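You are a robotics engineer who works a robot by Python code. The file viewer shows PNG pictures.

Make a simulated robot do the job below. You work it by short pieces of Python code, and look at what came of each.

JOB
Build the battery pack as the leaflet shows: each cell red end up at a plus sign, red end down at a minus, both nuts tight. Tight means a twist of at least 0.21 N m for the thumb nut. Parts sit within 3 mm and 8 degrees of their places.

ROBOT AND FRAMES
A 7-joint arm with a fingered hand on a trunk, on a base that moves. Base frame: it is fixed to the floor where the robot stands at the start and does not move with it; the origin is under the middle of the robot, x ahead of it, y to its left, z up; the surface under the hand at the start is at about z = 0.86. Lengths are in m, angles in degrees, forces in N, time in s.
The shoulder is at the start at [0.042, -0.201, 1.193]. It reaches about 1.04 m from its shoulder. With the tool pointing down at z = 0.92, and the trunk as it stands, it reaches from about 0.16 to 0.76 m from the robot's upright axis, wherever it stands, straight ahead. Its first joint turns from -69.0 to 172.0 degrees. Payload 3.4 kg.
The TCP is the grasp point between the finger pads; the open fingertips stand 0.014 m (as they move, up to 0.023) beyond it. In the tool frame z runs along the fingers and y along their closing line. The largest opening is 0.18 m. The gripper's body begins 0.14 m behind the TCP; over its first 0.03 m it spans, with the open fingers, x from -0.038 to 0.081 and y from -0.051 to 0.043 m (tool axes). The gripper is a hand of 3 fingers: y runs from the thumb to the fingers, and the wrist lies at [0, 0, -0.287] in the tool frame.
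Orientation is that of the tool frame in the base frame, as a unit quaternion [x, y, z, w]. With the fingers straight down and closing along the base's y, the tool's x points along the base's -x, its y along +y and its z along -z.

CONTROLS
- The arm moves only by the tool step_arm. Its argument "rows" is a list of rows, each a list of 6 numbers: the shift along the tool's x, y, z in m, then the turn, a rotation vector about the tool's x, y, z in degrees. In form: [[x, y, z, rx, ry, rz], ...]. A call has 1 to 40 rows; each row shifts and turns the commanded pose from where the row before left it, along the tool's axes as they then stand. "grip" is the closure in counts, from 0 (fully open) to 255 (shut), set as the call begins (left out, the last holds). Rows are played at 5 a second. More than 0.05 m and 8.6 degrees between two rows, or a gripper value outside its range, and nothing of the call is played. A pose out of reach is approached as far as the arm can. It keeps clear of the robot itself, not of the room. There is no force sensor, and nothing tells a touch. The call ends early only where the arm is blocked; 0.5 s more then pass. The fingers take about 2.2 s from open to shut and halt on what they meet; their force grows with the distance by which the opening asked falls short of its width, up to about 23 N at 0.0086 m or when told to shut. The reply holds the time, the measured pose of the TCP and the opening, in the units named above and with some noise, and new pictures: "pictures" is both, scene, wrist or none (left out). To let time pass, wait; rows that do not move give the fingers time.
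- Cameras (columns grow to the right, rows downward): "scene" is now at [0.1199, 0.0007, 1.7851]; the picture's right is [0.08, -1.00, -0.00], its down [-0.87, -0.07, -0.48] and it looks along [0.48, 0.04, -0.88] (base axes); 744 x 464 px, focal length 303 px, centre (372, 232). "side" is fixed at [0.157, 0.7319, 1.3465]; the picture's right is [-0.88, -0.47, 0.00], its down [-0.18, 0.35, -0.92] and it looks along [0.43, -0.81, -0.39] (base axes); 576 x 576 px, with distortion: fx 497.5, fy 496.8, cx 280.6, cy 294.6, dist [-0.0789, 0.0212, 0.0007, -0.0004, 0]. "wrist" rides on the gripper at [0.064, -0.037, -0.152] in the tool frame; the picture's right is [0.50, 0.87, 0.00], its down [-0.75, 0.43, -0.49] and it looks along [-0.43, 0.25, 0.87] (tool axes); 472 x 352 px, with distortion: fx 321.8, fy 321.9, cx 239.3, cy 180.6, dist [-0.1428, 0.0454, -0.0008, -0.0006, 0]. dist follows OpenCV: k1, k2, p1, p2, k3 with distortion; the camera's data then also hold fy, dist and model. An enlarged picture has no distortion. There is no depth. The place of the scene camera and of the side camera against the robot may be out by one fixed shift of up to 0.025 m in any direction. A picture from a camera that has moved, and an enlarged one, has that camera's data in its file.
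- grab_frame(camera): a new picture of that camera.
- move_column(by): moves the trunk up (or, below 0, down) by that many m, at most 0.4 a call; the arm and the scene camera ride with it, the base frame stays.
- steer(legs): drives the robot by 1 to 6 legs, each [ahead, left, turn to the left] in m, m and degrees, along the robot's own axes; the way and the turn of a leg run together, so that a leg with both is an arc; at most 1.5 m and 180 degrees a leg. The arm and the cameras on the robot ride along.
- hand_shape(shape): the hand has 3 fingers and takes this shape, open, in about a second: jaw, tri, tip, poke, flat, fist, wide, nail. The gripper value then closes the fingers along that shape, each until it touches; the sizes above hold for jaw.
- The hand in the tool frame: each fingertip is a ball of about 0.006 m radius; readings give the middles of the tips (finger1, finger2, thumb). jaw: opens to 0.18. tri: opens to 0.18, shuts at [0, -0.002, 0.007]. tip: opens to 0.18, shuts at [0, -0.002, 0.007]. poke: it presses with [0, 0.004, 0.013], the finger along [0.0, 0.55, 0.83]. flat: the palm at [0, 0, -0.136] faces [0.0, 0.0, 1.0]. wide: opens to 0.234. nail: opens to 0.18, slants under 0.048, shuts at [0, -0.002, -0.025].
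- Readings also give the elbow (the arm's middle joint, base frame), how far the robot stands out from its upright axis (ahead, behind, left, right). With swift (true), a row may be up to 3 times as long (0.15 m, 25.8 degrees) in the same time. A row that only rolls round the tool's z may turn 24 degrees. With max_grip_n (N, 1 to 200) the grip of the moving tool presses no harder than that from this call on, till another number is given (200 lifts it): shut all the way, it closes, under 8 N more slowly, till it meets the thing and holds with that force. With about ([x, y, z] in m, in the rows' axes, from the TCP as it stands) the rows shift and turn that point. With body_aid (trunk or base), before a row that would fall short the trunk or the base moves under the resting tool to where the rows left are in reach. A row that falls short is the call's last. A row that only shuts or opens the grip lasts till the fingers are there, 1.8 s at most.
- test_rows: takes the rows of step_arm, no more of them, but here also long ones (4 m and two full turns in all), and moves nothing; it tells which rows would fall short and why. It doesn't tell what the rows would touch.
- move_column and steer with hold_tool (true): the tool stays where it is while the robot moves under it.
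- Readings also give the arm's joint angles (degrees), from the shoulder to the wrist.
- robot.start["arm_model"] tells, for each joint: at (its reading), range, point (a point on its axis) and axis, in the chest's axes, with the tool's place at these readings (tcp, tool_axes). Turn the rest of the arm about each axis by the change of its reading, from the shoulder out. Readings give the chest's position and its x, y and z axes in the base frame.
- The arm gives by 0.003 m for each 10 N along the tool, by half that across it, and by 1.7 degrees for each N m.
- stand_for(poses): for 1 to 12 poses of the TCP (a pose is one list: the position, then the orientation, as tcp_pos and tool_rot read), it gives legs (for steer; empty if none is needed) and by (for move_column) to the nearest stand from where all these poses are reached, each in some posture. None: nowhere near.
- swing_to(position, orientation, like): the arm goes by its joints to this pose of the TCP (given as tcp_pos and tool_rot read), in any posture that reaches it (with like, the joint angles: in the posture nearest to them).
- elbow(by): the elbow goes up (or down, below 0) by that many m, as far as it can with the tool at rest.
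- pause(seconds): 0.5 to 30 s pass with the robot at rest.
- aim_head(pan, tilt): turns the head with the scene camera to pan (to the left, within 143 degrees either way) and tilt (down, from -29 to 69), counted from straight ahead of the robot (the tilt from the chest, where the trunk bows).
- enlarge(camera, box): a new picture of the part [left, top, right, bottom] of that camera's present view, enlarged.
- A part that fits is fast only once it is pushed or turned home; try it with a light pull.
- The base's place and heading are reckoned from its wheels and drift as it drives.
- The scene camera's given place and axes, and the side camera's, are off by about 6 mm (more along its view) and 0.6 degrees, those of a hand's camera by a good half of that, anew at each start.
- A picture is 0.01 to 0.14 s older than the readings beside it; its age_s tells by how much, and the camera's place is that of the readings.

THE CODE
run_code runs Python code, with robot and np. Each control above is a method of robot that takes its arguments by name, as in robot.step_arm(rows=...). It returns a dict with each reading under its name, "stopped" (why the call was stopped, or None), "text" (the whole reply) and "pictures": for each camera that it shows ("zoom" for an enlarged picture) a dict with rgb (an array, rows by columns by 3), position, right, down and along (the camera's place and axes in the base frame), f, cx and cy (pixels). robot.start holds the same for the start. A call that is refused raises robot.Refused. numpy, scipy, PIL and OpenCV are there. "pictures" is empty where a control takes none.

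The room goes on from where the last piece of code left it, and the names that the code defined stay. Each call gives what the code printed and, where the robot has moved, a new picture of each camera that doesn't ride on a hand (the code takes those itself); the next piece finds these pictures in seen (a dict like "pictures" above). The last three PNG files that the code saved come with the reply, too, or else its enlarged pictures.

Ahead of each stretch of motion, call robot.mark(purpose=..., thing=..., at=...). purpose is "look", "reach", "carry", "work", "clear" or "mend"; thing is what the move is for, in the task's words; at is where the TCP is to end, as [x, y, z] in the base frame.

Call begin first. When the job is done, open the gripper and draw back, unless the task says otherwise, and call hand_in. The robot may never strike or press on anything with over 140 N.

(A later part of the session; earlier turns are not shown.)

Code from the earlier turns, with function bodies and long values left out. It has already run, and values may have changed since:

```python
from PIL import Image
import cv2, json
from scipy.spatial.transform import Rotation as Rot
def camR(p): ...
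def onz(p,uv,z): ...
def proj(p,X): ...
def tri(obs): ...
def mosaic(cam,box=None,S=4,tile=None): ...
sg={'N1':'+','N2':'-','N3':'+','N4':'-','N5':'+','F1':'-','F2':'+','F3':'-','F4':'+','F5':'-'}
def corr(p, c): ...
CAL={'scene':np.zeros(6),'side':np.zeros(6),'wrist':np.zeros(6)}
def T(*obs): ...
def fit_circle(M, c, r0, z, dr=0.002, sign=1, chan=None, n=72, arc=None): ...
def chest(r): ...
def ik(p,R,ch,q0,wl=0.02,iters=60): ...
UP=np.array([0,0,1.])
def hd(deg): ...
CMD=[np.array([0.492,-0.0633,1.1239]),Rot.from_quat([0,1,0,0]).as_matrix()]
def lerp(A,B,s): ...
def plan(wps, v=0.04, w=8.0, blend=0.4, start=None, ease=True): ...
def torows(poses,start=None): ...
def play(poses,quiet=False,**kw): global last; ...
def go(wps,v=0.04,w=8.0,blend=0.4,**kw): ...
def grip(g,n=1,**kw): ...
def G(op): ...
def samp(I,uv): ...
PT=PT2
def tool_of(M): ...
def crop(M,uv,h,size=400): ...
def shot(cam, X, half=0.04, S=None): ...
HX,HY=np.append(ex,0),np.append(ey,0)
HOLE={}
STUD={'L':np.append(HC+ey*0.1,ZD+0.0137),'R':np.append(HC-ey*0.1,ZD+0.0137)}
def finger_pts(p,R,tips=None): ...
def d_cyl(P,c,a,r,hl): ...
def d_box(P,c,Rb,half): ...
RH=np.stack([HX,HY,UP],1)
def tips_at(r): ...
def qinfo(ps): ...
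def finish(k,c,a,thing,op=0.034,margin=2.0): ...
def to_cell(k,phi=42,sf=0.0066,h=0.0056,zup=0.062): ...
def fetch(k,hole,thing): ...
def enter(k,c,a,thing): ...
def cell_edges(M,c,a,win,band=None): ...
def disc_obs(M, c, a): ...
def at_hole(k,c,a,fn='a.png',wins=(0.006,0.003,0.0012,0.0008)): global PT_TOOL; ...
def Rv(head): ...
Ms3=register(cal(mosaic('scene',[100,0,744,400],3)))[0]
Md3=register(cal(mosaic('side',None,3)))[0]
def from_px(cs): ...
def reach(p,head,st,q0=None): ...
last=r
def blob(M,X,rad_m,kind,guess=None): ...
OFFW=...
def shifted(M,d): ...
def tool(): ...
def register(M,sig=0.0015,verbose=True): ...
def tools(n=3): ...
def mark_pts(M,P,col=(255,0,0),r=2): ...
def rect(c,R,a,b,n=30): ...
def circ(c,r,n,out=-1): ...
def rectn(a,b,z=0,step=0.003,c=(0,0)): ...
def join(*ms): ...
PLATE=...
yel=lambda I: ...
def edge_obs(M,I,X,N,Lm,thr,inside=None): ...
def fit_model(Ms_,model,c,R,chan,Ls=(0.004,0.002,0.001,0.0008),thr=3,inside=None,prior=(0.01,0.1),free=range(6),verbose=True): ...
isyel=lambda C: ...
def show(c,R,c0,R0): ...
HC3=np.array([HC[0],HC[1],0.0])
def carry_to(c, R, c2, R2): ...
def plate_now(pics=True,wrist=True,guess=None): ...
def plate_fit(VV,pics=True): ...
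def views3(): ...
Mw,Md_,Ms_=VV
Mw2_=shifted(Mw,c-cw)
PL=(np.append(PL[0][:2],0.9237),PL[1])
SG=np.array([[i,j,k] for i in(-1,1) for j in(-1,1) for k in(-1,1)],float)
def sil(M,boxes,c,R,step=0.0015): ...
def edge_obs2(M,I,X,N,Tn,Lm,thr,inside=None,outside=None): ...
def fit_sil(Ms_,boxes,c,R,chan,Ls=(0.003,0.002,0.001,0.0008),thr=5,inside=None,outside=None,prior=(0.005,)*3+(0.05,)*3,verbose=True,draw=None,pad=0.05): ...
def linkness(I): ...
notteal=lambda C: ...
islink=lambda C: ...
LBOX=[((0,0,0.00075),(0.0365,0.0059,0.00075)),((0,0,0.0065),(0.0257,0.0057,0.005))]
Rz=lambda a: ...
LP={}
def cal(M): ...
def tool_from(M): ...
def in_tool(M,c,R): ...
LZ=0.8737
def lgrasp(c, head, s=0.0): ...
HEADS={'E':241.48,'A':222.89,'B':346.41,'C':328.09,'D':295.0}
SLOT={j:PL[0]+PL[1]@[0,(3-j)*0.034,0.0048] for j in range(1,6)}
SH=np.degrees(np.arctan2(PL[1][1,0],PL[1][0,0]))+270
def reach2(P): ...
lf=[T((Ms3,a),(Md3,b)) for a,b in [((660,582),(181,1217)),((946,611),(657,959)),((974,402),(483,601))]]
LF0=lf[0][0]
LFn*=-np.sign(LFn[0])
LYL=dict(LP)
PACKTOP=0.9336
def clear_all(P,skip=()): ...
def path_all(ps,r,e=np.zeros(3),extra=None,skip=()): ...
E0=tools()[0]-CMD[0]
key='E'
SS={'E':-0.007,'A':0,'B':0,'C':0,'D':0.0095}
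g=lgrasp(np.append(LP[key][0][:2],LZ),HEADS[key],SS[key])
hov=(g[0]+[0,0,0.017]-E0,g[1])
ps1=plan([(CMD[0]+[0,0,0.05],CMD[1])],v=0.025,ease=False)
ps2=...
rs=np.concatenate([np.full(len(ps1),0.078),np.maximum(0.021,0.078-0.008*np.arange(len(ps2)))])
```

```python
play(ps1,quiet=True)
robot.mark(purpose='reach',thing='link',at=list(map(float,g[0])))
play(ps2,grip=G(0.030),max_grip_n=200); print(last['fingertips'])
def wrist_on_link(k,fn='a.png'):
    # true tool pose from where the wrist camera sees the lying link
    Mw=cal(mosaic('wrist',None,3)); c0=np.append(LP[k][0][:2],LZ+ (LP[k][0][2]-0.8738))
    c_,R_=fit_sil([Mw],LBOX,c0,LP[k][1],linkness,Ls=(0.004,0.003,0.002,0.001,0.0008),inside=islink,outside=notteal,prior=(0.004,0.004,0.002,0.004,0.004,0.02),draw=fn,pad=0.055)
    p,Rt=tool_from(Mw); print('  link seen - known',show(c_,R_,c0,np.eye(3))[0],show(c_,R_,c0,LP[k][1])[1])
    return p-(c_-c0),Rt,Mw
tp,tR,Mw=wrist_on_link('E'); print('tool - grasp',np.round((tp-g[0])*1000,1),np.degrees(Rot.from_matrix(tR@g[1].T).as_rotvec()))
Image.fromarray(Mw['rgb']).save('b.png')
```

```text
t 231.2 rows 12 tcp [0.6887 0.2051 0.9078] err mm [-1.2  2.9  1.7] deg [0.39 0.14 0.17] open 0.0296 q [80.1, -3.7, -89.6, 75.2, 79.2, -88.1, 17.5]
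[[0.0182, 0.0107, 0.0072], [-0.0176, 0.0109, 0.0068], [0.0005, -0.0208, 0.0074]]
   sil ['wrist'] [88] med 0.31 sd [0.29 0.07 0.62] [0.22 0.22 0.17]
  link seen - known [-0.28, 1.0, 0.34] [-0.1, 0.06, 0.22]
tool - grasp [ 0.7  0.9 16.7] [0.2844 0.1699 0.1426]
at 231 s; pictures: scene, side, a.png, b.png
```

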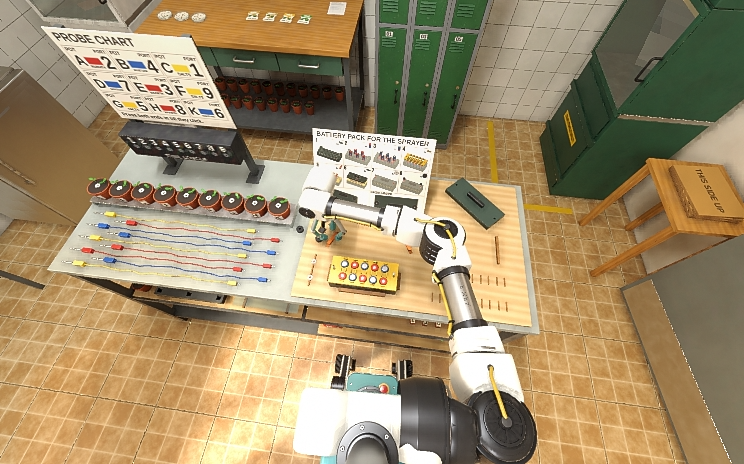

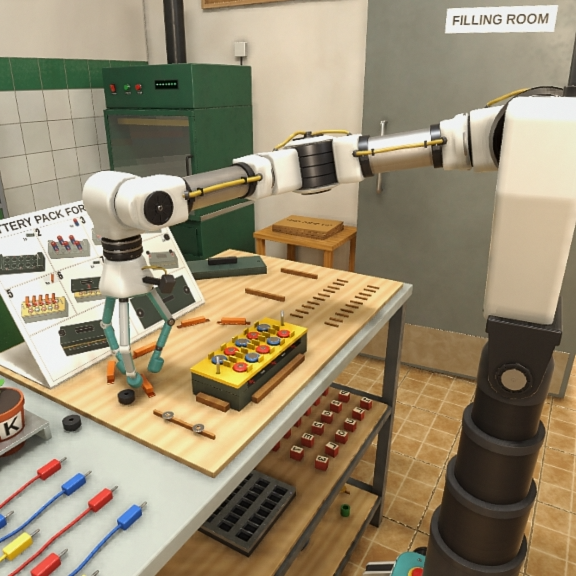

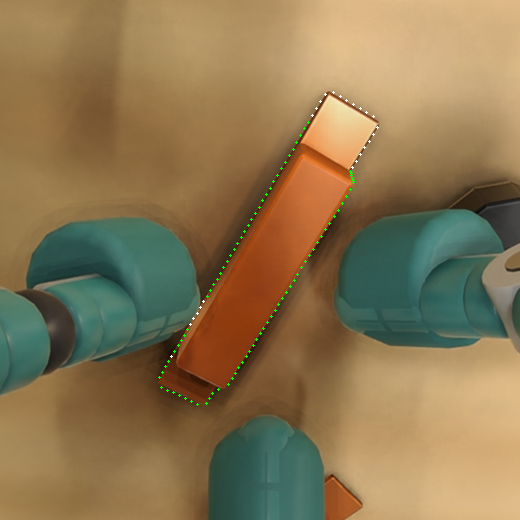

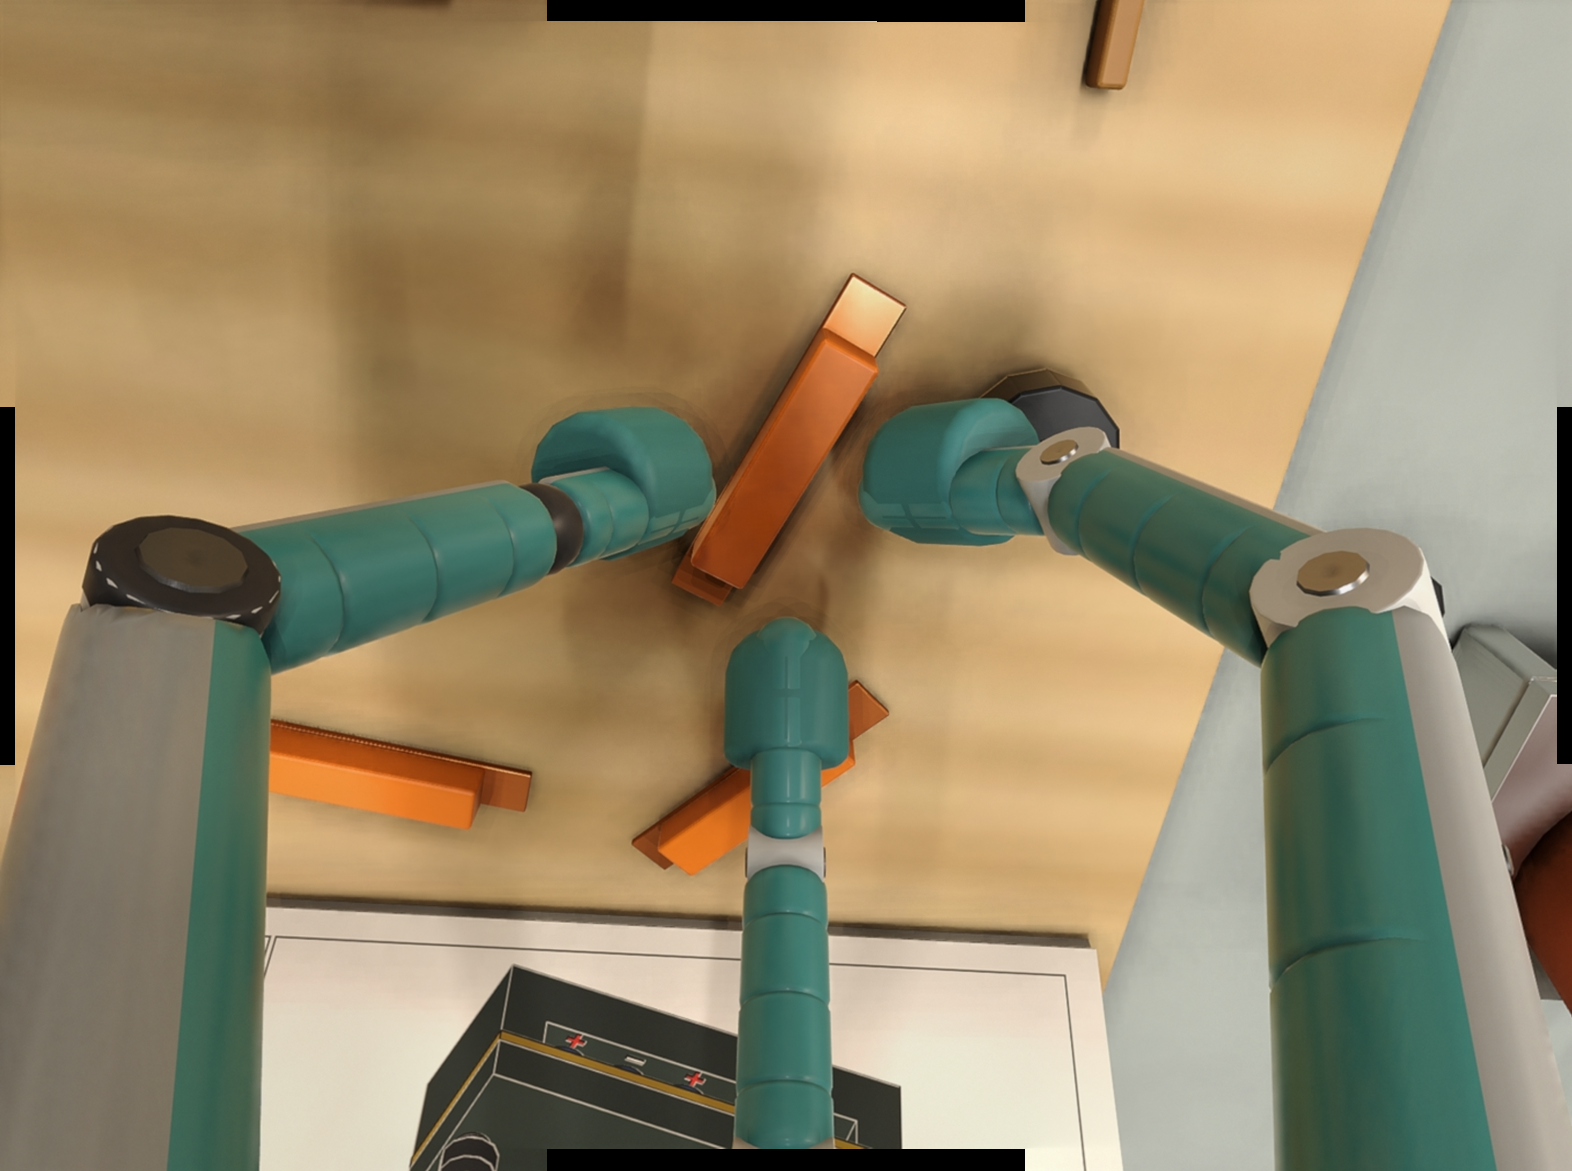

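```python
go([(CMD[0]+g[0]-tp,CMD[1])],v=0.006)
tp,tR,Mw=wrist_on_link('E',None); d=tp-g[0]; print('tool - grasp',np.round(d*1000,1))
assert np.abs(d).max()<0.003
P=(CMD[0]-d*(np.abs(d)>0.0006),CMD[1]) if np.abs(d).max()>0.001 else tuple(CMD)
play([P,P,P],grip=G(0.0145),max_grip_n=10); print(last['fingertips'])
tp,tR,Mw=wrist_on_link('E','a.png')
Md_=cal(shot('side',LP['E'][0],0.05)); Image.fromarray(Md_['rgb']).save('b.png')
```

```text
t 232.3 rows 4 tcp [0.6872 0.2035 0.8905] err mm [-2.   2.2  1. ] deg [0.2  0.3  0.17] open 0.0296 q [78.8, -3.5, -90.3, 75.2, 78.1, -87.1, 17.6]
   sil ['wrist'] [82] med 0.19 sd [0.27 0.07 0.56] [0.23 0.22 0.14]
  link seen - known [-0.08, -0.13, 1.6] [-0.08, 0.01, -0.02]
tool - grasp [-0.9 -1.1  0.1]
t 233.4 rows 3 tcp [0.6889 0.2056 0.8922] err mm [-1.3  3.1  2.7] deg [0.28 0.17 0.17] open 0.0171 q [78.8, -3.8, -90.3, 74.5, 78.1, -87.0, 17.2]
[[0.005, 0.0073, 0.0043], [-0.0053, 0.0068, 0.0038], [-0.0001, -0.0123, 0.0065]]
   sil ['wrist'] [48] med 0.28 sd [0.26 0.11 0.74] [0.23 0.23 0.24]
  link seen - known [2.2, 0.01, -2.25] [0.01, 0.01, -0.77]
at 233 s; pictures: scene, side, a.png, b.png
```

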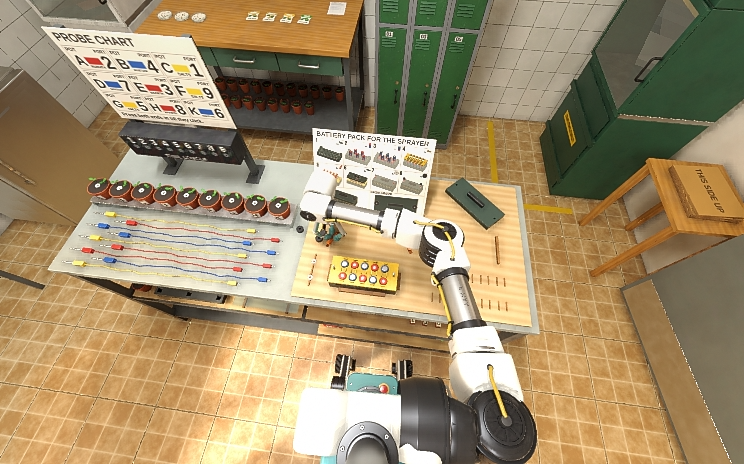

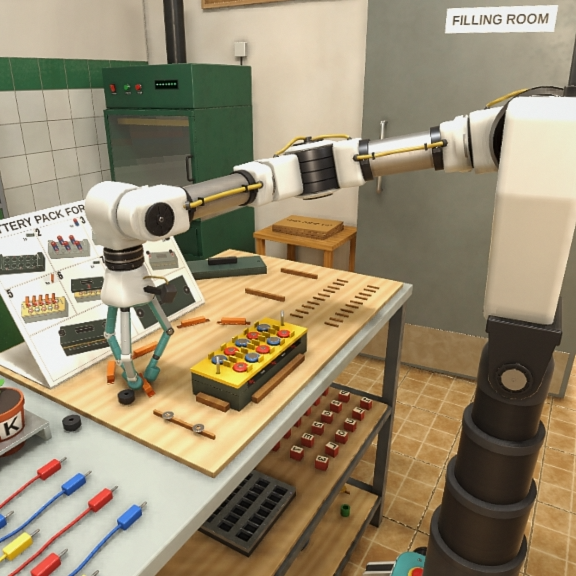

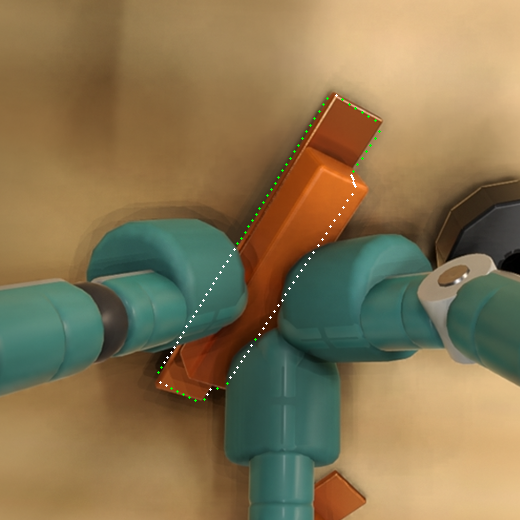

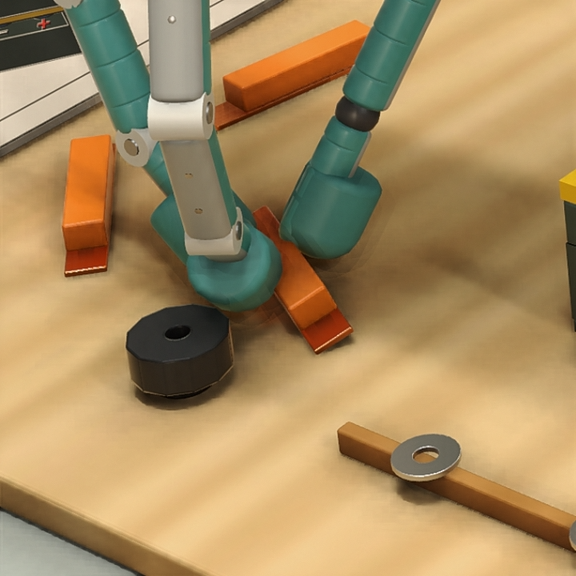

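```python
Md_=cal(shot('side',LP['E'][0],0.05))
c0=LP['E'][0]; best=[]
for roll in (-10,-20,-30,10,20,30):
    R0=LP['E'][1]@Rot.from_euler('x',roll,degrees=True).as_matrix(); c00=c0+[0,0,0.0065+0.001]-R0@[0,0,0.0065]
    c_,R_=fit_sil([Mw,Md_],LBOX,c00,R0,linkness,Ls=(0.004,0.003,0.002,0.001,0.0008),inside=islink,outside=notteal,prior=(0.004,0.004,0.004,0.15,0.15,0.05))
    print(roll,show(c_,R_,*LP['E'])); best.append((c_,R_))
```

```text
sil ['wrist', 'side'] [59, 64] med 0.36 sd [0.12 0.1  0.15] [0.62 0.34 0.15]
-10 ([-0.19, -0.39, 2.81], [-17.53, 2.13, -0.02])
   sil ['wrist', 'side'] [60, 65] med 0.34 sd [0.12 0.1  0.15] [0.6  0.33 0.15]
-20 ([-0.21, -0.43, 2.88], [-17.79, 2.06, -0.1])
   sil ['wrist', 'side'] [59, 70] med 0.31 sd [0.11 0.11 0.15] [0.59 0.34 0.18]
-30 ([0.0, -0.89, 2.7], [-22.01, 1.89, -1.13])
   sil ['wrist', 'side'] [59, 64] med 0.4 sd [0.12 0.1  0.16] [0.58 0.39 0.23]
10 ([-0.05, -0.44, 3.37], [-17.51, 0.85, -0.47])
   sil ['wrist', 'side'] [51, 35] med 0.48 sd [0.12 0.15 0.18] [0.9  0.55 0.23]
20 ([1.42, 2.78, 0.99], [14.07, 0.73, 3.78])
   sil ['wrist', 'side'] [47, 38] med 0.43 sd [0.15 0.14 0.21] [0.77 0.54 0.24]
30 ([1.8, 3.28, -1.21], [20.96, 0.32, 0.45])
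at 233 s; pictures: 1557_zoom.png
```

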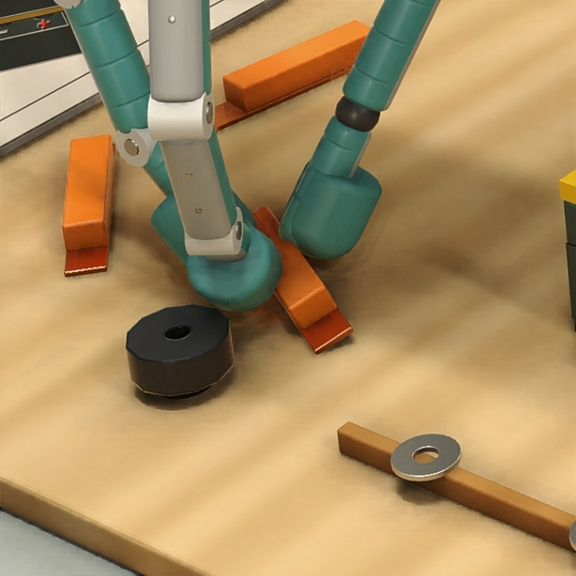

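```python
c_,R_=best[1]; p,Rt=tool_from(Mw); print('tool',p,'reading',last['tcp_pos'])
tips=np.array([p+Rt@np.array(t) for t in last['fingertips']]); print(np.round((tips-c_)@R_*1000,1)); print(np.round((tips-LP['E'][0])@LP['E'][1]*1000,1))
def balls(M,tips,size=700,pad=0.03,r=0.0063,c=None):
    c=tips.mean(0) if c is None else c
    im,A,s=crop(M,proj(M,c)[0],pad*M['f']/np.linalg.norm(c-M['position']),size)
    for t in tips:
        u=A@np.append(proj(M,t)[0],1); cv2.circle(im,(int(u[0]),int(u[1])),int(s*r*M['f']/np.linalg.norm(t-M['position'])),(255,255,0),1)
    return im,A
ims=[]
for M in (Mw,Md_):
    im,A=balls(M,tips,pad=0.04)
    for b in LBOX:
        Q=proj(M,c_+(np.array(b[0])+SG*np.array(b[1]))@R_.T); Q=np.c_[Q,np.ones(8)]@A.T
        for i in range(8):
            for j in range(i):
                if np.abs(SG[i]-SG[j]).sum()==2: cv2.line(im,tuple(Q[i].round().astype(int).tolist()),tuple(Q[j].round().astype(int).tolist()),(255,255,255),1)
    ims.append(im)
Image.fromarray(np.hstack(ims)).save('a.png')
```

```text
tool [0.6941 0.2044 0.891 ] reading [0.6889, 0.2056, 0.8922]
[[ 2.3  9.9 13.5]
 [12.6  9.2 14.2]
 [ 7.7 -8.1  5.6]]
[[ 2.6 13.1 12.7]
 [12.9 12.6 13.1]
 [ 7.7 -6.5 10.4]]
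at 233 s; pictures: a.png
```

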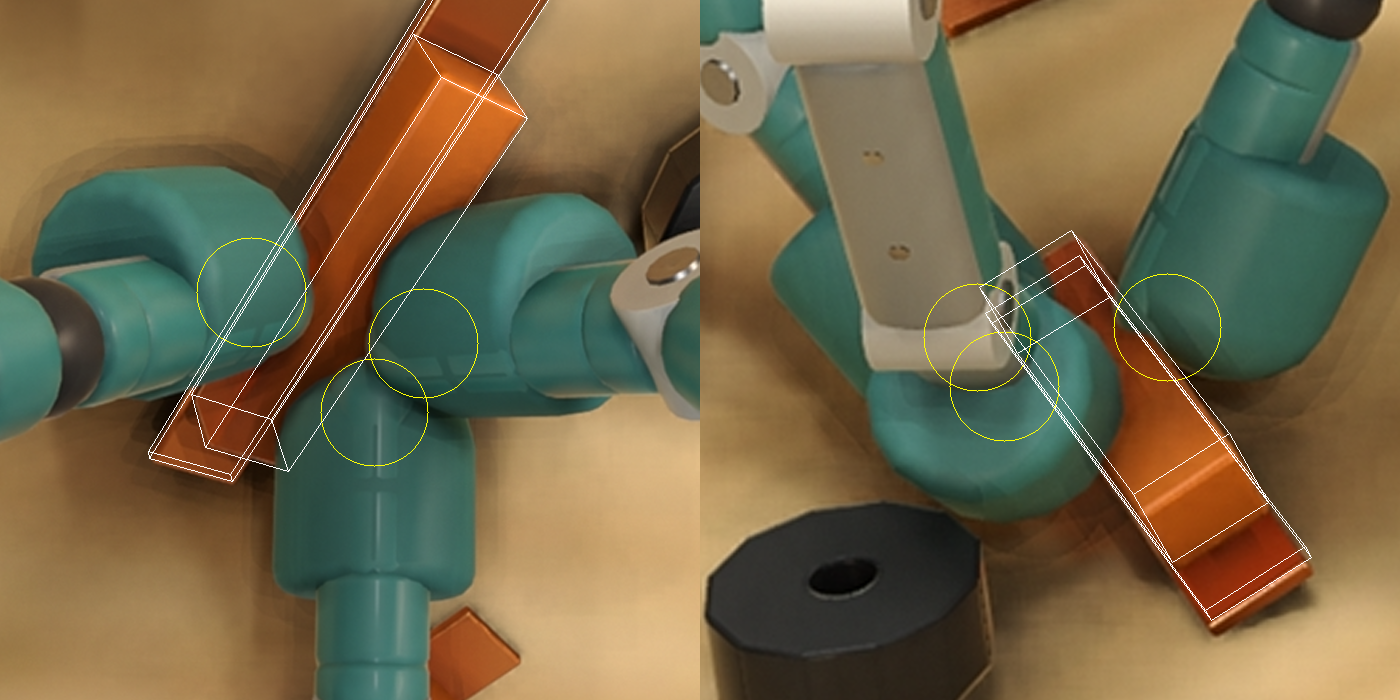

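```python
robot.mark(purpose='mend',thing='link',at=list(map(float,g[0])))
grip(G(0.029),2,max_grip_n=3); print(last['fingertips'])
def link_now(c0,R0,fn='a.png',cams=('wrist','side'),prior=(0.004,0.004,0.004,0.1,0.05,0.05),Ls=(0.004,0.003,0.002,0.001,0.0008)):
    Ms_=[cal(mosaic('wrist',[120,40,360,240],3)) if cam=='wrist' else cal(shot(cam,c0,0.05)) for cam in cams]
    c_,R_=fit_sil(Ms_,LBOX,c0,R0,linkness,Ls=Ls,inside=islink,outside=notteal,prior=prior,draw=fn,pad=0.05)
    return c_,R_,Ms_
c_,R_,VV=link_now(*LP['E']); print(show(c_,R_,*LP['E']))
p,Rt=tool_from(VV[0]); tips=np.array([p+Rt@np.array(t) for t in last['fingertips']]); print(np.round((tips-c_)@R_*1000,1), p,tools()[0])
```

```text
t 234.6 rows 2 tcp [0.689  0.2043 0.8908] err mm [-1.2  1.8  1.3] deg [0.2  0.3  0.17] open 0.0295 q [78.8, -3.8, -90.3, 74.5, 78.1, -87.0, 17.2]
[[0.0176, 0.0099, 0.007], [-0.0177, 0.0111, 0.0065], [0.0, -0.0212, 0.0074]]
   sil ['wrist', 'side'] [81, 75] med 0.29 sd [0.12 0.09 0.11] [0.58 0.33 0.13]
([-0.34, -1.26, -0.33], [-2.37, 0.66, -0.56])
[[-11.   14.9   9.4]
 [ 24.3  16.4  10.2]
 [  6.9 -16.    7.8]] [0.6924 0.2035 0.8896] [0.6924 0.2035 0.8896]
at 235 s; pictures: scene, side, a.png
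```

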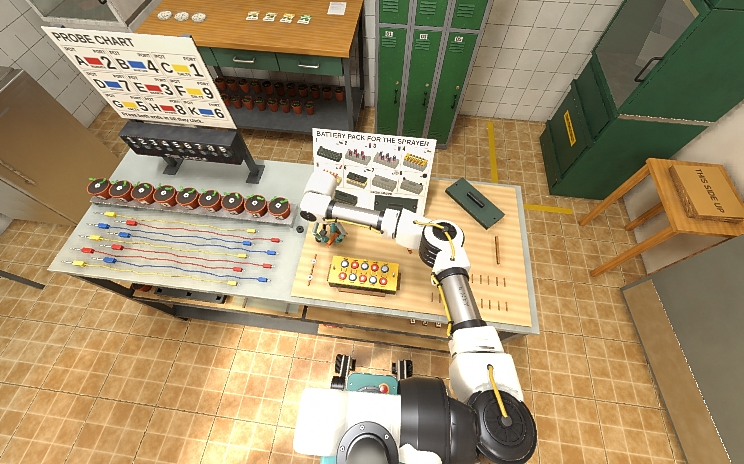

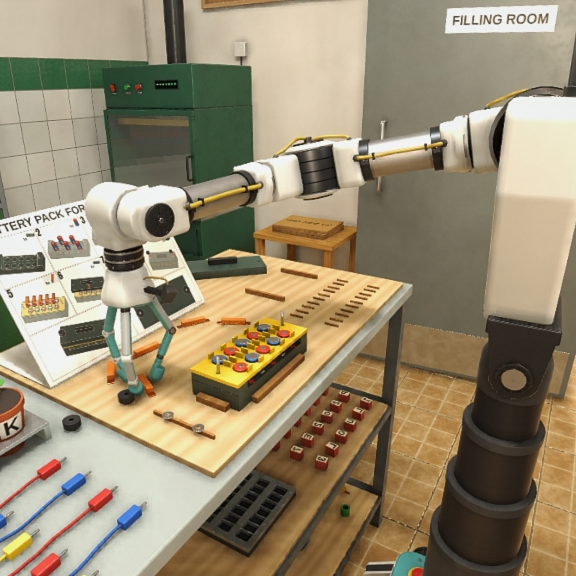

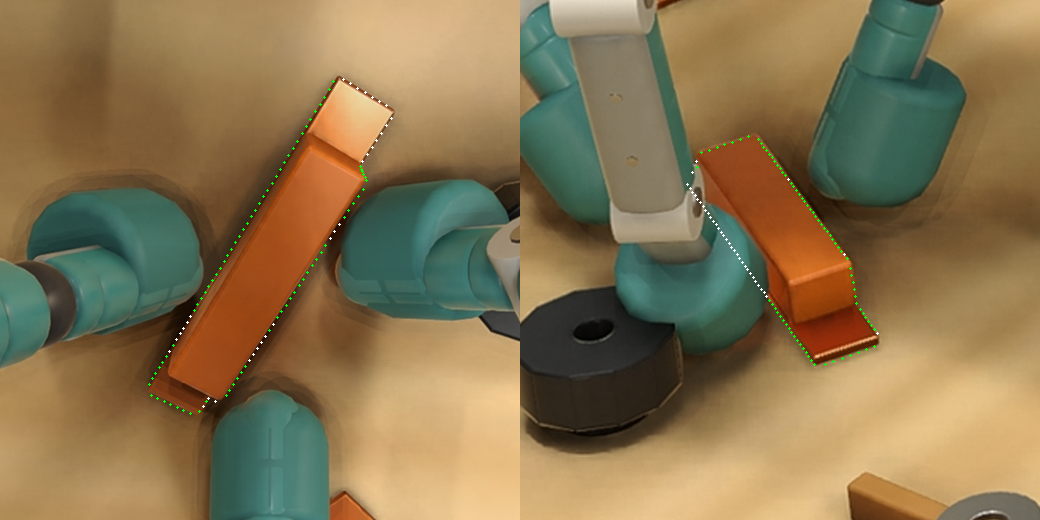

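```python
LP['E']=(np.append(c_[:2],0.8739),Rz(np.degrees(np.arctan2(R_[1,0],R_[0,0]))))
P=(CMD[0]+[0,0,-0.0017],CMD[1]); play([P,P],quiet=True)
print(tools(1)[0])
grip(G(0.017),2,max_grip_n=3); print(last['fingertips'])
c_,R_,VV=link_now(*LP['E']); print(show(c_,R_,*LP['E']))
p,Rt=tool_from(VV[0]); tips=np.array([p+Rt@np.array(t) for t in last['fingertips']]); print(np.round((tips-c_)@R_*1000,1), p)
```

```text
[0.6941 0.204  0.8896]
t 236.2 rows 2 tcp [0.6886 0.2057 0.8902] err mm [-1.6  3.2  2.4] deg [0.28 0.17 0.17] open 0.0181 q [78.7, -3.9, -90.4, 74.5, 78.1, -86.9, 17.2]
[[0.0112, 0.0077, 0.007], [-0.0114, 0.0074, 0.0062], [0.0001, -0.0143, 0.0069]]
   sil ['wrist', 'side'] [42, 61] med 0.3 sd [0.22 0.13 0.15] [0.69 0.4  0.16]
([-2.24, 2.9, 2.25], [1.71, 0.41, 0.62])
[[ -1.1  11.8   6.1]
 [ 21.5  11.5   6.9]
 [  9.9 -10.2   6.8]] [0.694  0.2042 0.8895]
at 236 s; pictures: scene, side, a.png
```

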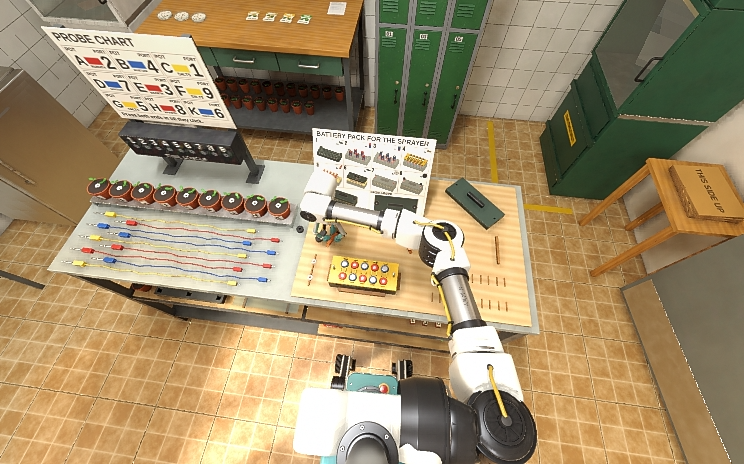

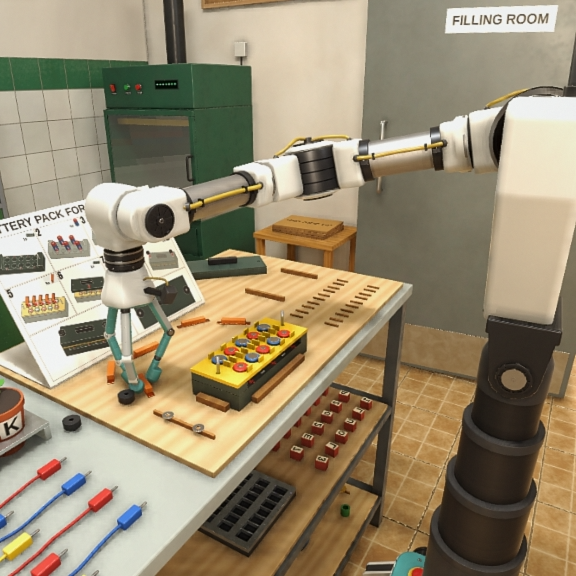

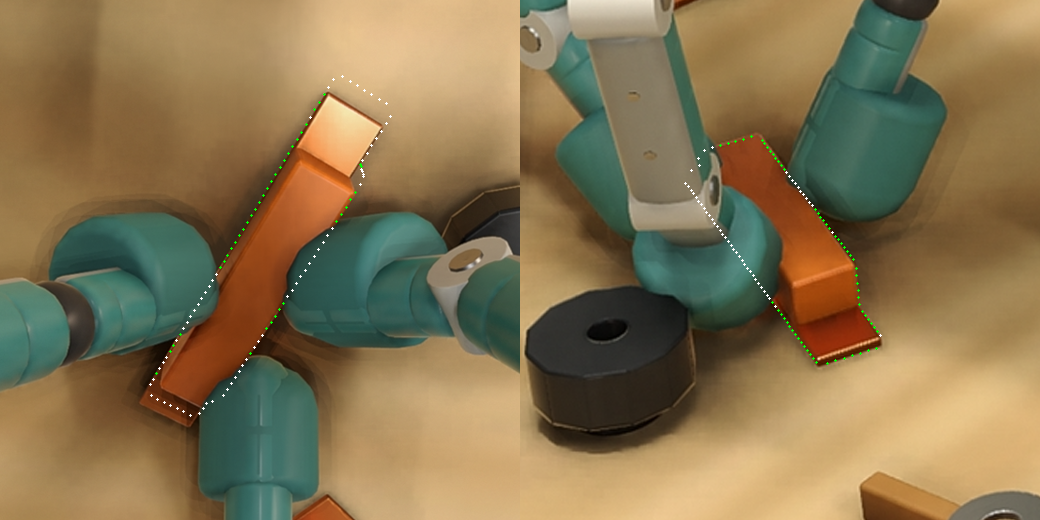

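```python
def edge_obs2(M,I,X,N,Tn,Lm,thr,inside=None,outside=None):
    uv=proj(M,X); t=proj(M,X+Tn*1e-4)-uv; t/=np.linalg.norm(t,axis=1,keepdims=True)+1e-12; n=np.stack([-t[:,1],t[:,0]],1)
    n*=np.sign(((proj(M,X+N*1e-4)-uv)*n).sum(1))[:,None]
    ppm=M['f']/np.linalg.norm(X-M['position'],axis=1); L=np.maximum(Lm*ppm,2.5); s=np.linspace(-1,1,41)
    U=uv[:,None]+n[:,None]*(L[:,None]*s)[...,None]; H,W=I.shape[:2]
    ok=(U[...,0].min(1)>3)&(U[...,0].max(1)<W-4)&(U[...,1].min(1)>3)&(U[...,1].max(1)<H-4)
    pr=cv2.remap(I,U[...,0].astype(np.float32),U[...,1].astype(np.float32),cv2.INTER_CUBIC); ok&=samp(M['rgb'].max(2),U).min(1)>4
    g=-np.gradient(pr,axis=1)
    if g.ndim==3: g=np.linalg.norm(g,axis=2)
    g=g/(L[:,None]/20); sc=g*np.exp(-0.5*(s/0.8)**2); k=np.clip(sc.argmax(1),1,39); i=np.arange(len(k))
    a,b,c=g[i,k-1],g[i,k],g[i,k+1]; sub=np.clip(0.5*(a-c)/np.minimum(a-2*b+c,-1e-6),-1,1); ok&=(b>thr)&(k>1)&(k<39)
    E=uv+n*(L*(k+sub-20)/20)[:,None]
    if inside is not None: ok&=inside(samp(M['rgb'],(E-n*3)[None])[0])
    if outside is not None: ok&=outside(samp(M['rgb'],(E+n*3)[None])[0])
    return E,n,ok,ppm
def linkness(I):
    R_,G_,B_=I[...,0]+1e-3,I[...,1],I[...,2]; sat=(R_-B_)/R_; hue=(G_-B_)/np.maximum(R_-B_,1)
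    f=lambda x:np.clip(x+0.5,0,1)
    a=f((sat-0.62)/0.25)*f((0.60-hue)/0.25)*f((hue-0.13)/0.2)
    shiny=f((R_-238)/16)*f((B_-95)/30)*f((215-B_)/20)*f((G_-150)/30)
    return 100*np.maximum(a,shiny*SHINY)
SHINY=1
def link_sil(M,c,R):
    # outline, plus the block's top edges and the near end of the block, which show as creases
    P,N,Tn=sil(M,LBOX,c,R); return P,N,Tn
def link_fit(Ms_,c0,R0,prior=(0.003,0.003,0.003,0.1,0.05,0.05),fn='a.png',Ls=(0.003,0.002,0.0012)):
    global SHINY
    f1=lambda I:linkness(I)
    class Ch:
        def __init__(s): s.i=0
        def __call__(s,I):
            global SHINY
            SHINY=1 if Ms_[s.i]['cam']=='wrist' else 0; s.i+=1; return linkness(I)
    c_,R_=fit_sil(Ms_,LBOX,c0,R0,Ch(),Ls=Ls,inside=notteal,outside=notteal,prior=prior,verbose=False)
    return fit_sil(Ms_,LBOX,c_,R_,lambda I:I,Ls=(0.001,0.0007),thr=6,inside=notteal,outside=notteal,prior=np.array(prior)*0.5,draw=fn,pad=0.05)
c_,R_=link_fit(VV,*LP['E']); print(show(c_,R_,*LP['E']))
p,Rt=tool_from(VV[0]); tips=np.array([p+Rt@np.array(t) for t in last['fingertips']]); print(np.round((tips-c_)@R_*1000,1), p)
c2,R2=link_fit(VV[:1],*LP['E'],fn='b.png'); print(show(c2,R2,*LP['E']))
```

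```text
sil ['wrist', 'side'] [77, 62] med 0.35 sd [0.11 0.08 0.13] [0.55 0.31 0.12]
([0.84, 2.76, 2.34], [0.73, 0.22, 0.25])
[[ -4.3  11.9   6.2]
 [ 18.3  11.7   7. ]
 [  7.  -10.1   6.5]] [0.694  0.2042 0.8895]
   sil ['wrist'] [81] med 0.32 sd [0.27 0.08 0.75] [0.88 0.66 0.22]
([2.13, 3.39, -1.15], [-1.3, -1.21, -0.04])
at 236 s; pictures: a.png, b.png
```

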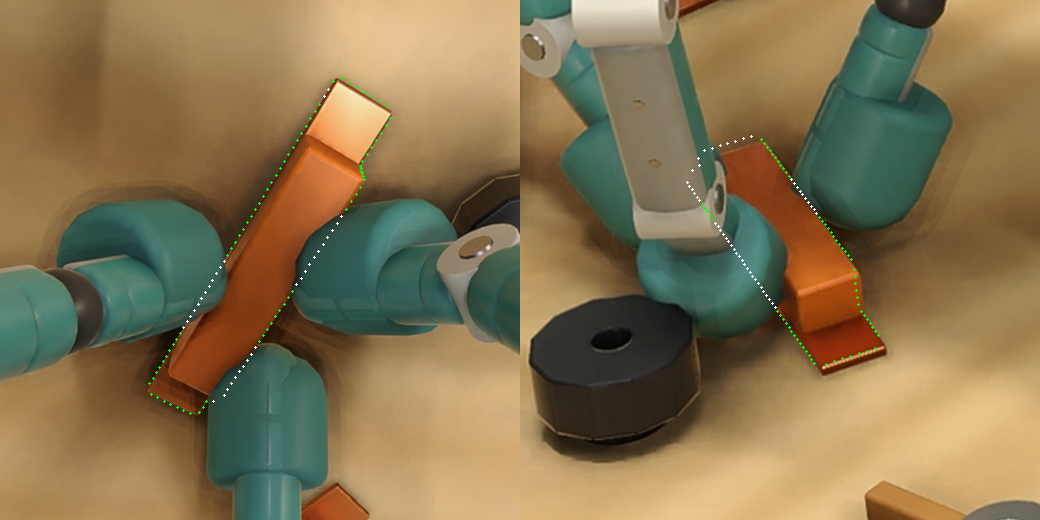

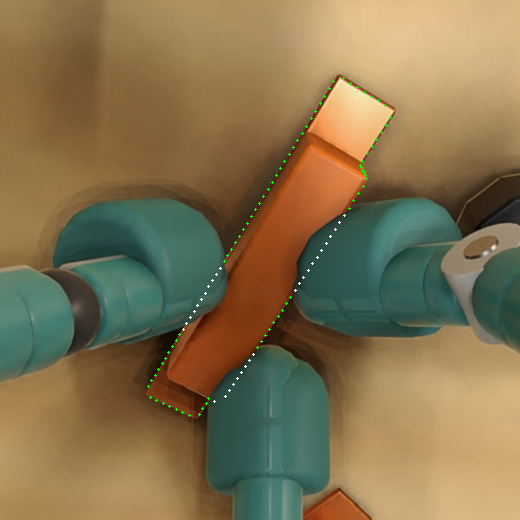

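```python
c2,R2=link_fit(VV[:1],np.append(c_[:2],0.8739),LP['E'][1],prior=(0.003,0.003,0.0004,0.03,0.01,0.03),fn=None); print(show(c2,R2,*LP['E']))
def slot_pose(j,R):
    Rs=PL[1] if (R[:,0]@PL[1][:,0])>-2 else None
    return SLOT[j],Rs
def link_carry(k,j,c2,R2,VV):
    global LH
    LH=in_tool(VV[0],c2,R2); p,Rt=tool_from(VV[0]); e=p-CMD[0]; print('in hand',np.round(LH[0]*1000,1),'e',np.round(e*1000,1))
    turn=(SH-HEADS[k]); Rn=Rz(turn)@R2; Rs=PL[1] if Rn[:,0]@PL[1][:,0]>0 else PL[1]@Rz(180)
    Rgoal=Rs@R2.T@Rt; Rcmd=Rs@R2.T@CMD[1]
    lean=np.degrees(np.arccos(-Rgoal[2,2])); print('lean',round(lean,1))
    pg=SLOT[j]+[0,0,0.0051+0.006]-Rgoal@LH[0]-EH
    A=(CMD[0]+[0,0,0.085],lerp(tuple(CMD),(pg,Rcmd),0.12)[1],0.025); B=(pg+[0,0,0.035],Rcmd,0.04)
    ps=plan([A,B,(pg,Rcmd,0.012)],w=8,blend=0.4)
    LYL.pop(k,None)
    ex=np.array([np.append(LH[0]+LH[1]@[x,0,0.004],0.0065) for x in np.linspace(-0.032,0.032,9)])
    print(path_all(ps,0.015,EH,ex),qinfo(ps)); t=robot.test_rows(rows=torows(ps))['text']; assert 'every row' in t,t
    robot.mark(purpose='carry',thing='link',at=list(map(float,pg+EH-[0,0,0.009])))
    play(ps); return Rs
def link_at(j,Rs,fn='a.png',scene=True):
    Mw=cal(mosaic('wrist',None,3))
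    cw,Rw=fit_model([Mw],PLATE,*PL,yel,inside=isyel,Ls=(0.003,0.002,0.001,0.0008),prior=(0.003,0.003,0.003,0.004,0.004,0.004),verbose=False)
    D=PL[1]@Rw.T; q=dict(Mw); q['position']=PL[0]+D@(Mw['position']-cw)
    for n in ('right','down','along'): q[n]=D@np.array(Mw[n])
    print('  wrist reg',show(cw,Rw,*PL))
    p,Rt=tool_from(q); c0,R0=p+Rt@LH[0],Rt@LH[1]
    Ms_=[q,cal(shot('side',c0,0.05))]
    c_,R_=link_fit(Ms_,c0,R0,prior=(0.0015,0.0015,0.0015,0.03,0.02,0.02),fn=fn,Ls=(0.002,0.0012))
    h=in_tool(q,c_,R_); tips=np.array([p+Rt@np.array(t) for t in last['fingertips']])
    print('  link - slot',show(c_,R_,SLOT[j],Rs),'in hand',show(*h,*LH),'tips z',np.round(((tips-c_)@R_)[:,2]*1000,1),'e',np.round((p-CMD[0])*1000,1))
    return c_,R_,Ms_
EH=np.array([0.0028,0.0009,0.0003])
Rs=link_carry('E',1,c2,R2,VV)
c_,R_,VV=link_at(1,Rs); Image.fromarray(VV[0]['rgb']).save('b.png')
```

```text
sil ['wrist'] [79] med 0.37 sd [0.13 0.07 0.19] [0.54 0.26 0.16]
([1.84, 3.19, -0.02], [-0.79, -0.26, 0.17])
in hand [ 6.  -3.7 15.7] e [3.9 1.8 1.8]
lean 1.2
{'pack': 3.3, 'stud': 12.3, 'nut': 8.4, 'board': 2.3} {'rows': 11, 'elbow': np.float64(114.0), 'q6': np.float64(-93.0), 'q7': np.float64(14.0), 'ikerr': np.float64(0.0)}
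t 239.0 rows 11 tcp [0.5487 0.1452 0.9566] err mm [-3.8  1.9  1.6] deg [0.47 0.21 0.37] open 0.0183 q [82.6, 11.4, -87.8, 114.0, 82.6, -92.7, 14.9]
  wrist reg ([-1.01, -0.62, -1.07], [0.52, -0.99, 0.3])
   sil ['wrist', 'side'] [78, 50] med 0.26 sd [0.09 0.05 0.09] [0.54 0.19 0.12]
  link - slot ([-1.27, 0.31, 12.93], [1.2, -1.54, -0.38]) in hand ([-0.88, 0.07, 0.86], [1.51, -2.48, -0.37]) tips z [9.4 7.5 7.6] e [2.7 1.2 1.1]
at 239 s; pictures: scene, side, a.png, b.png
```

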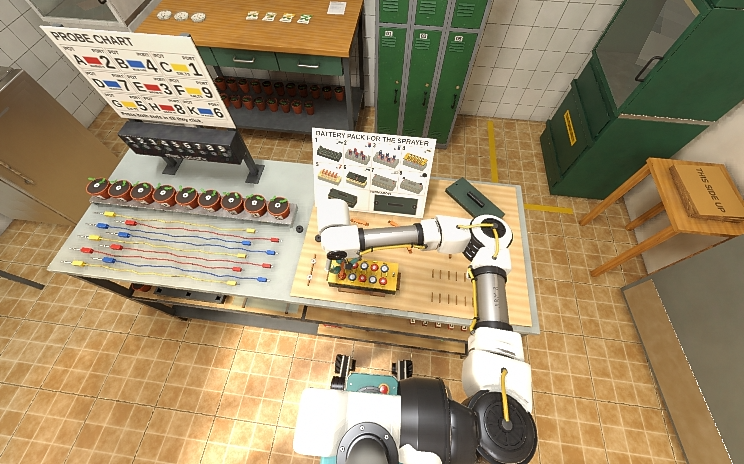

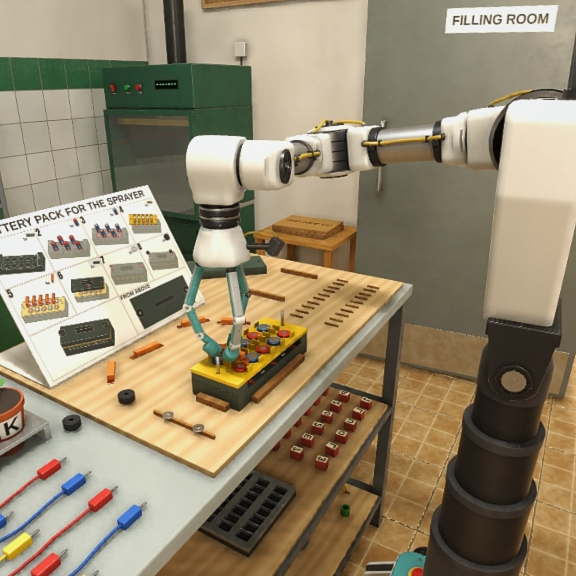

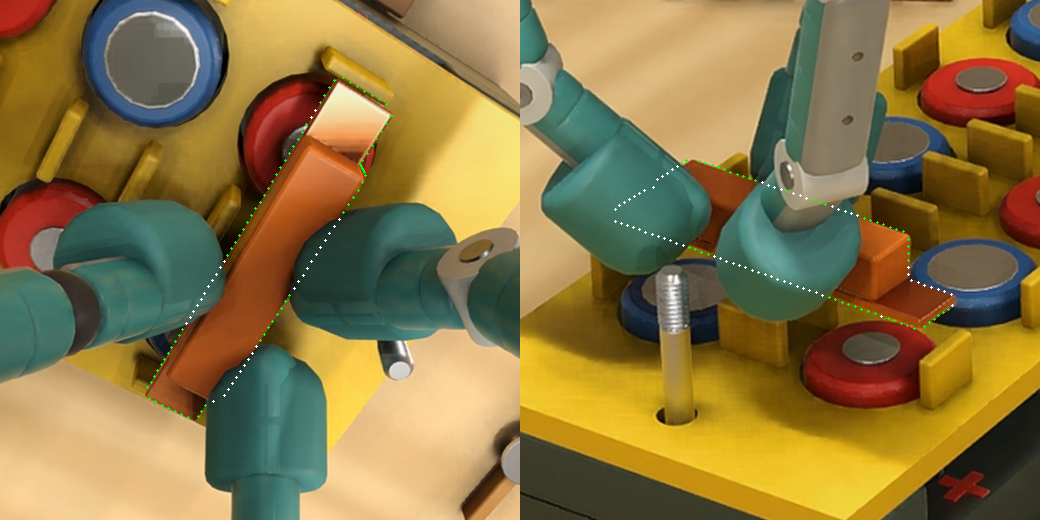

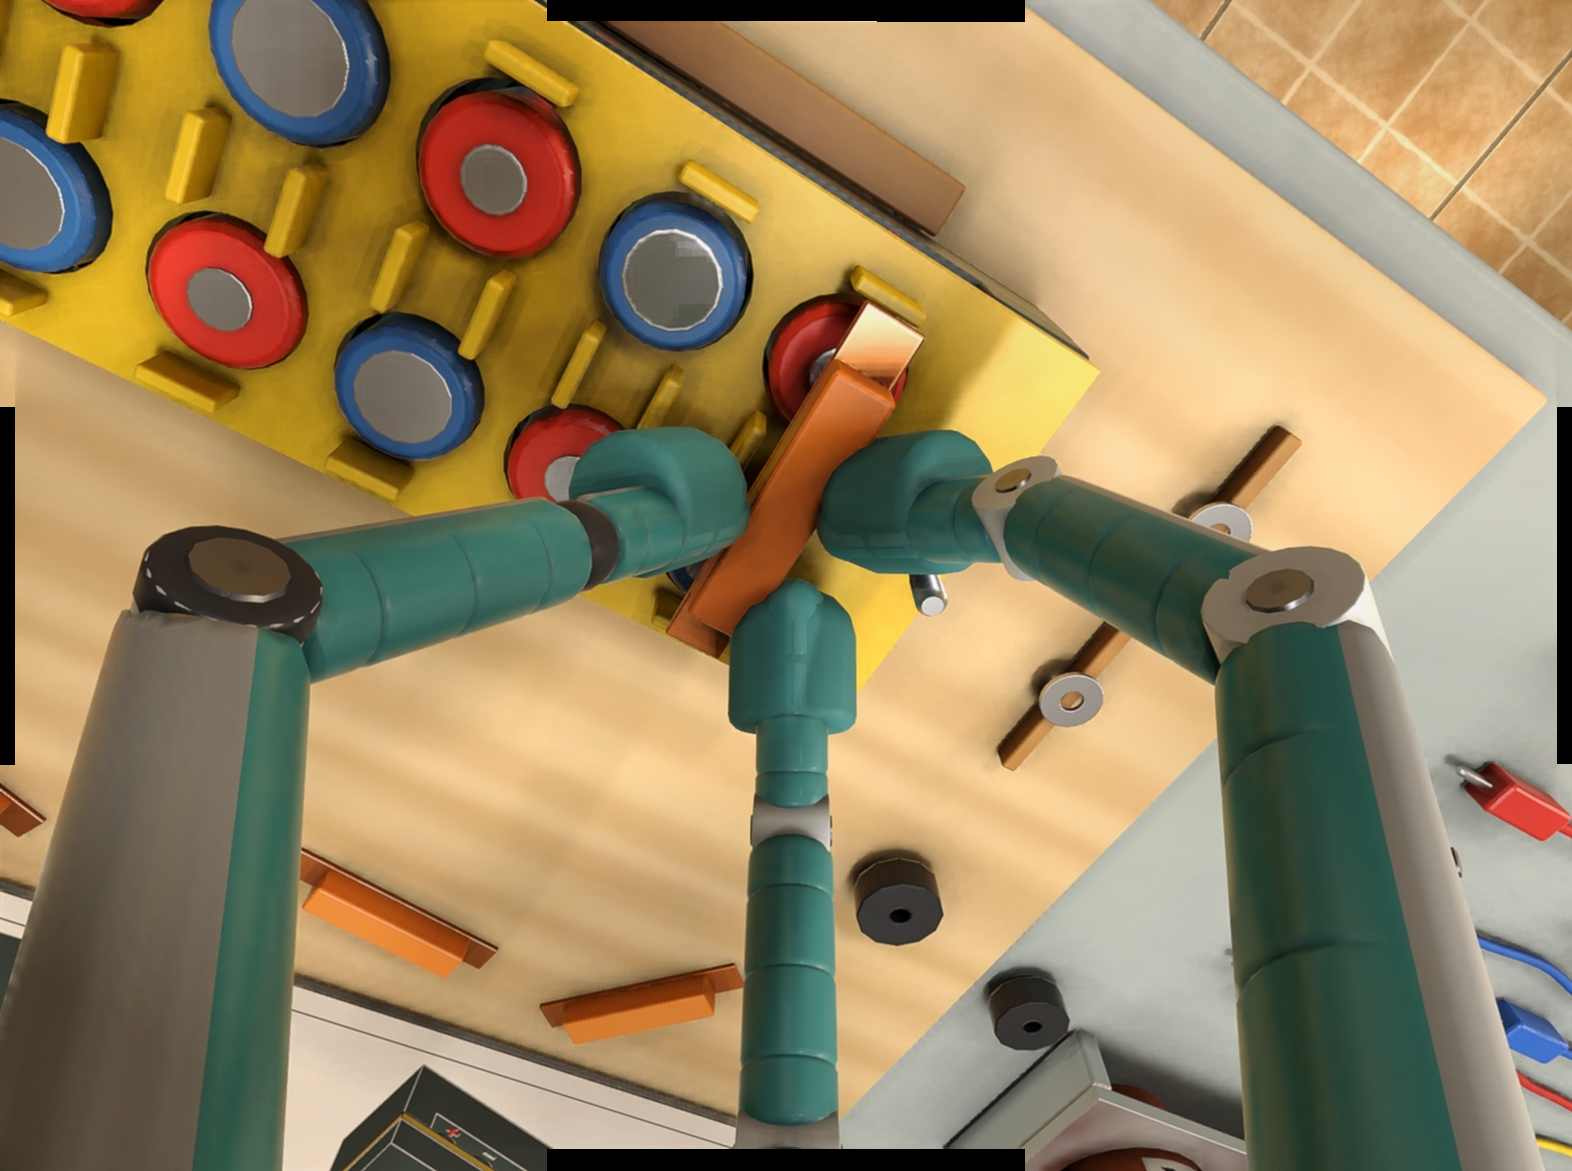

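```python
MdP,MsP=Md_,Ms_   # placeholder, replaced below
MdP=cal(mosaic('side',[170,290,330,420],6)); 
print([n for n in ('Mw2_','Ms_') if n in globals()], Ms_['cam'])
DR={k:(0.0052 if sg[k]=='+' else 0.0087) for k in HOLE}
def disc(M,k,X):
    ch=(lambda I:I[...,0]-I[...,1]) if sg[k]=='+' else (lambda I:I[...,2]-I[...,0])
    q=proj(M,X)[0]; H,W=M['rgb'].shape[:2]
    if not(30<q[0]<W-30 and 30<q[1]<H-30): return None
    cc,r,e=fit_circle(M,X,DR[k],X[2],dr=0.0022,sign=1,chan=ch)
    if abs(r-DR[k])<0.0007 and e<0.16 and np.linalg.norm(cc-X[:2])<0.003: return proj(M,np.append(cc,X[2]))[0],r,e
DISC={}
for k in HOLE:
    X=np.append(HOLE[k][:2],0.9287); obs=[]
    for M in (MdP,Ms_,Mw2_):
        try: o=disc(M,k,X)
        except Exception as ex: o=None
        if o is not None: obs.append((M,o[0],o[1],o[2]))
    print(k,[(o[0]['cam'],np.round((onz(o[0],o[1],0.9287)-X)[:2]*1000,1).tolist(),round(o[2]*1000,1)) for o in obs], np.round((tri([o[:2] for o in obs])[0]-X)*1000,1) if len(obs)>1 else None)
```

```text
['Mw2_', 'Ms_'] scene
N1 [('scene', [0.3, 0.4], np.float64(5.5))] None
N2 [('side', [0.7, 0.1], np.float64(8.8)), ('scene', [0.5, 0.1], np.float64(8.9)), ('wrist', [0.7, -0.1], np.float64(8.8))] [ 0.7  0.  -0.1]
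N3 [('wrist', [1.2, 1.1], np.float64(5.5))] None
N4 [('side', [-0.0, 0.9], np.float64(8.9)), ('scene', [-0.2, 0.6], np.float64(8.9)), ('wrist', [0.2, 1.1], np.float64(8.9))] [ 0.1  0.7 -0.3]
N5 [('scene', [-0.8, -0.1], np.float64(5.5)), ('wrist', [-0.3, 0.9], np.float64(5.6))] [-0.4 -0.1 -1.1]
F1 [('scene', [-0.3, 0.5], np.float64(9.0)), ('wrist', [-0.4, 0.2], np.float64(8.8))] [-0.9  0.3  1.7]
F2 [('wrist', [0.1, 0.4], np.float64(5.4))] None
F3 [('wrist', [0.3, 0.6], np.float64(8.8))] None
F4 [('scene', [-0.7, 0.7], np.float64(5.5)), ('wrist', [-0.6, 1.5], np.float64(5.6))] [-0.4  0.7 -1. ]
F5 [('side', [-0.5, 0.5], np.float64(8.8)), ('scene', [-0.7, 0.2], np.float64(8.9)), ('wrist', [-0.6, 0.9], np.float64(8.9))] [-0.5  0.3 -0.3]
at 239 s; pictures: 1601_zoom.png, 1602_zoom.png, 1603_zoom.png
```

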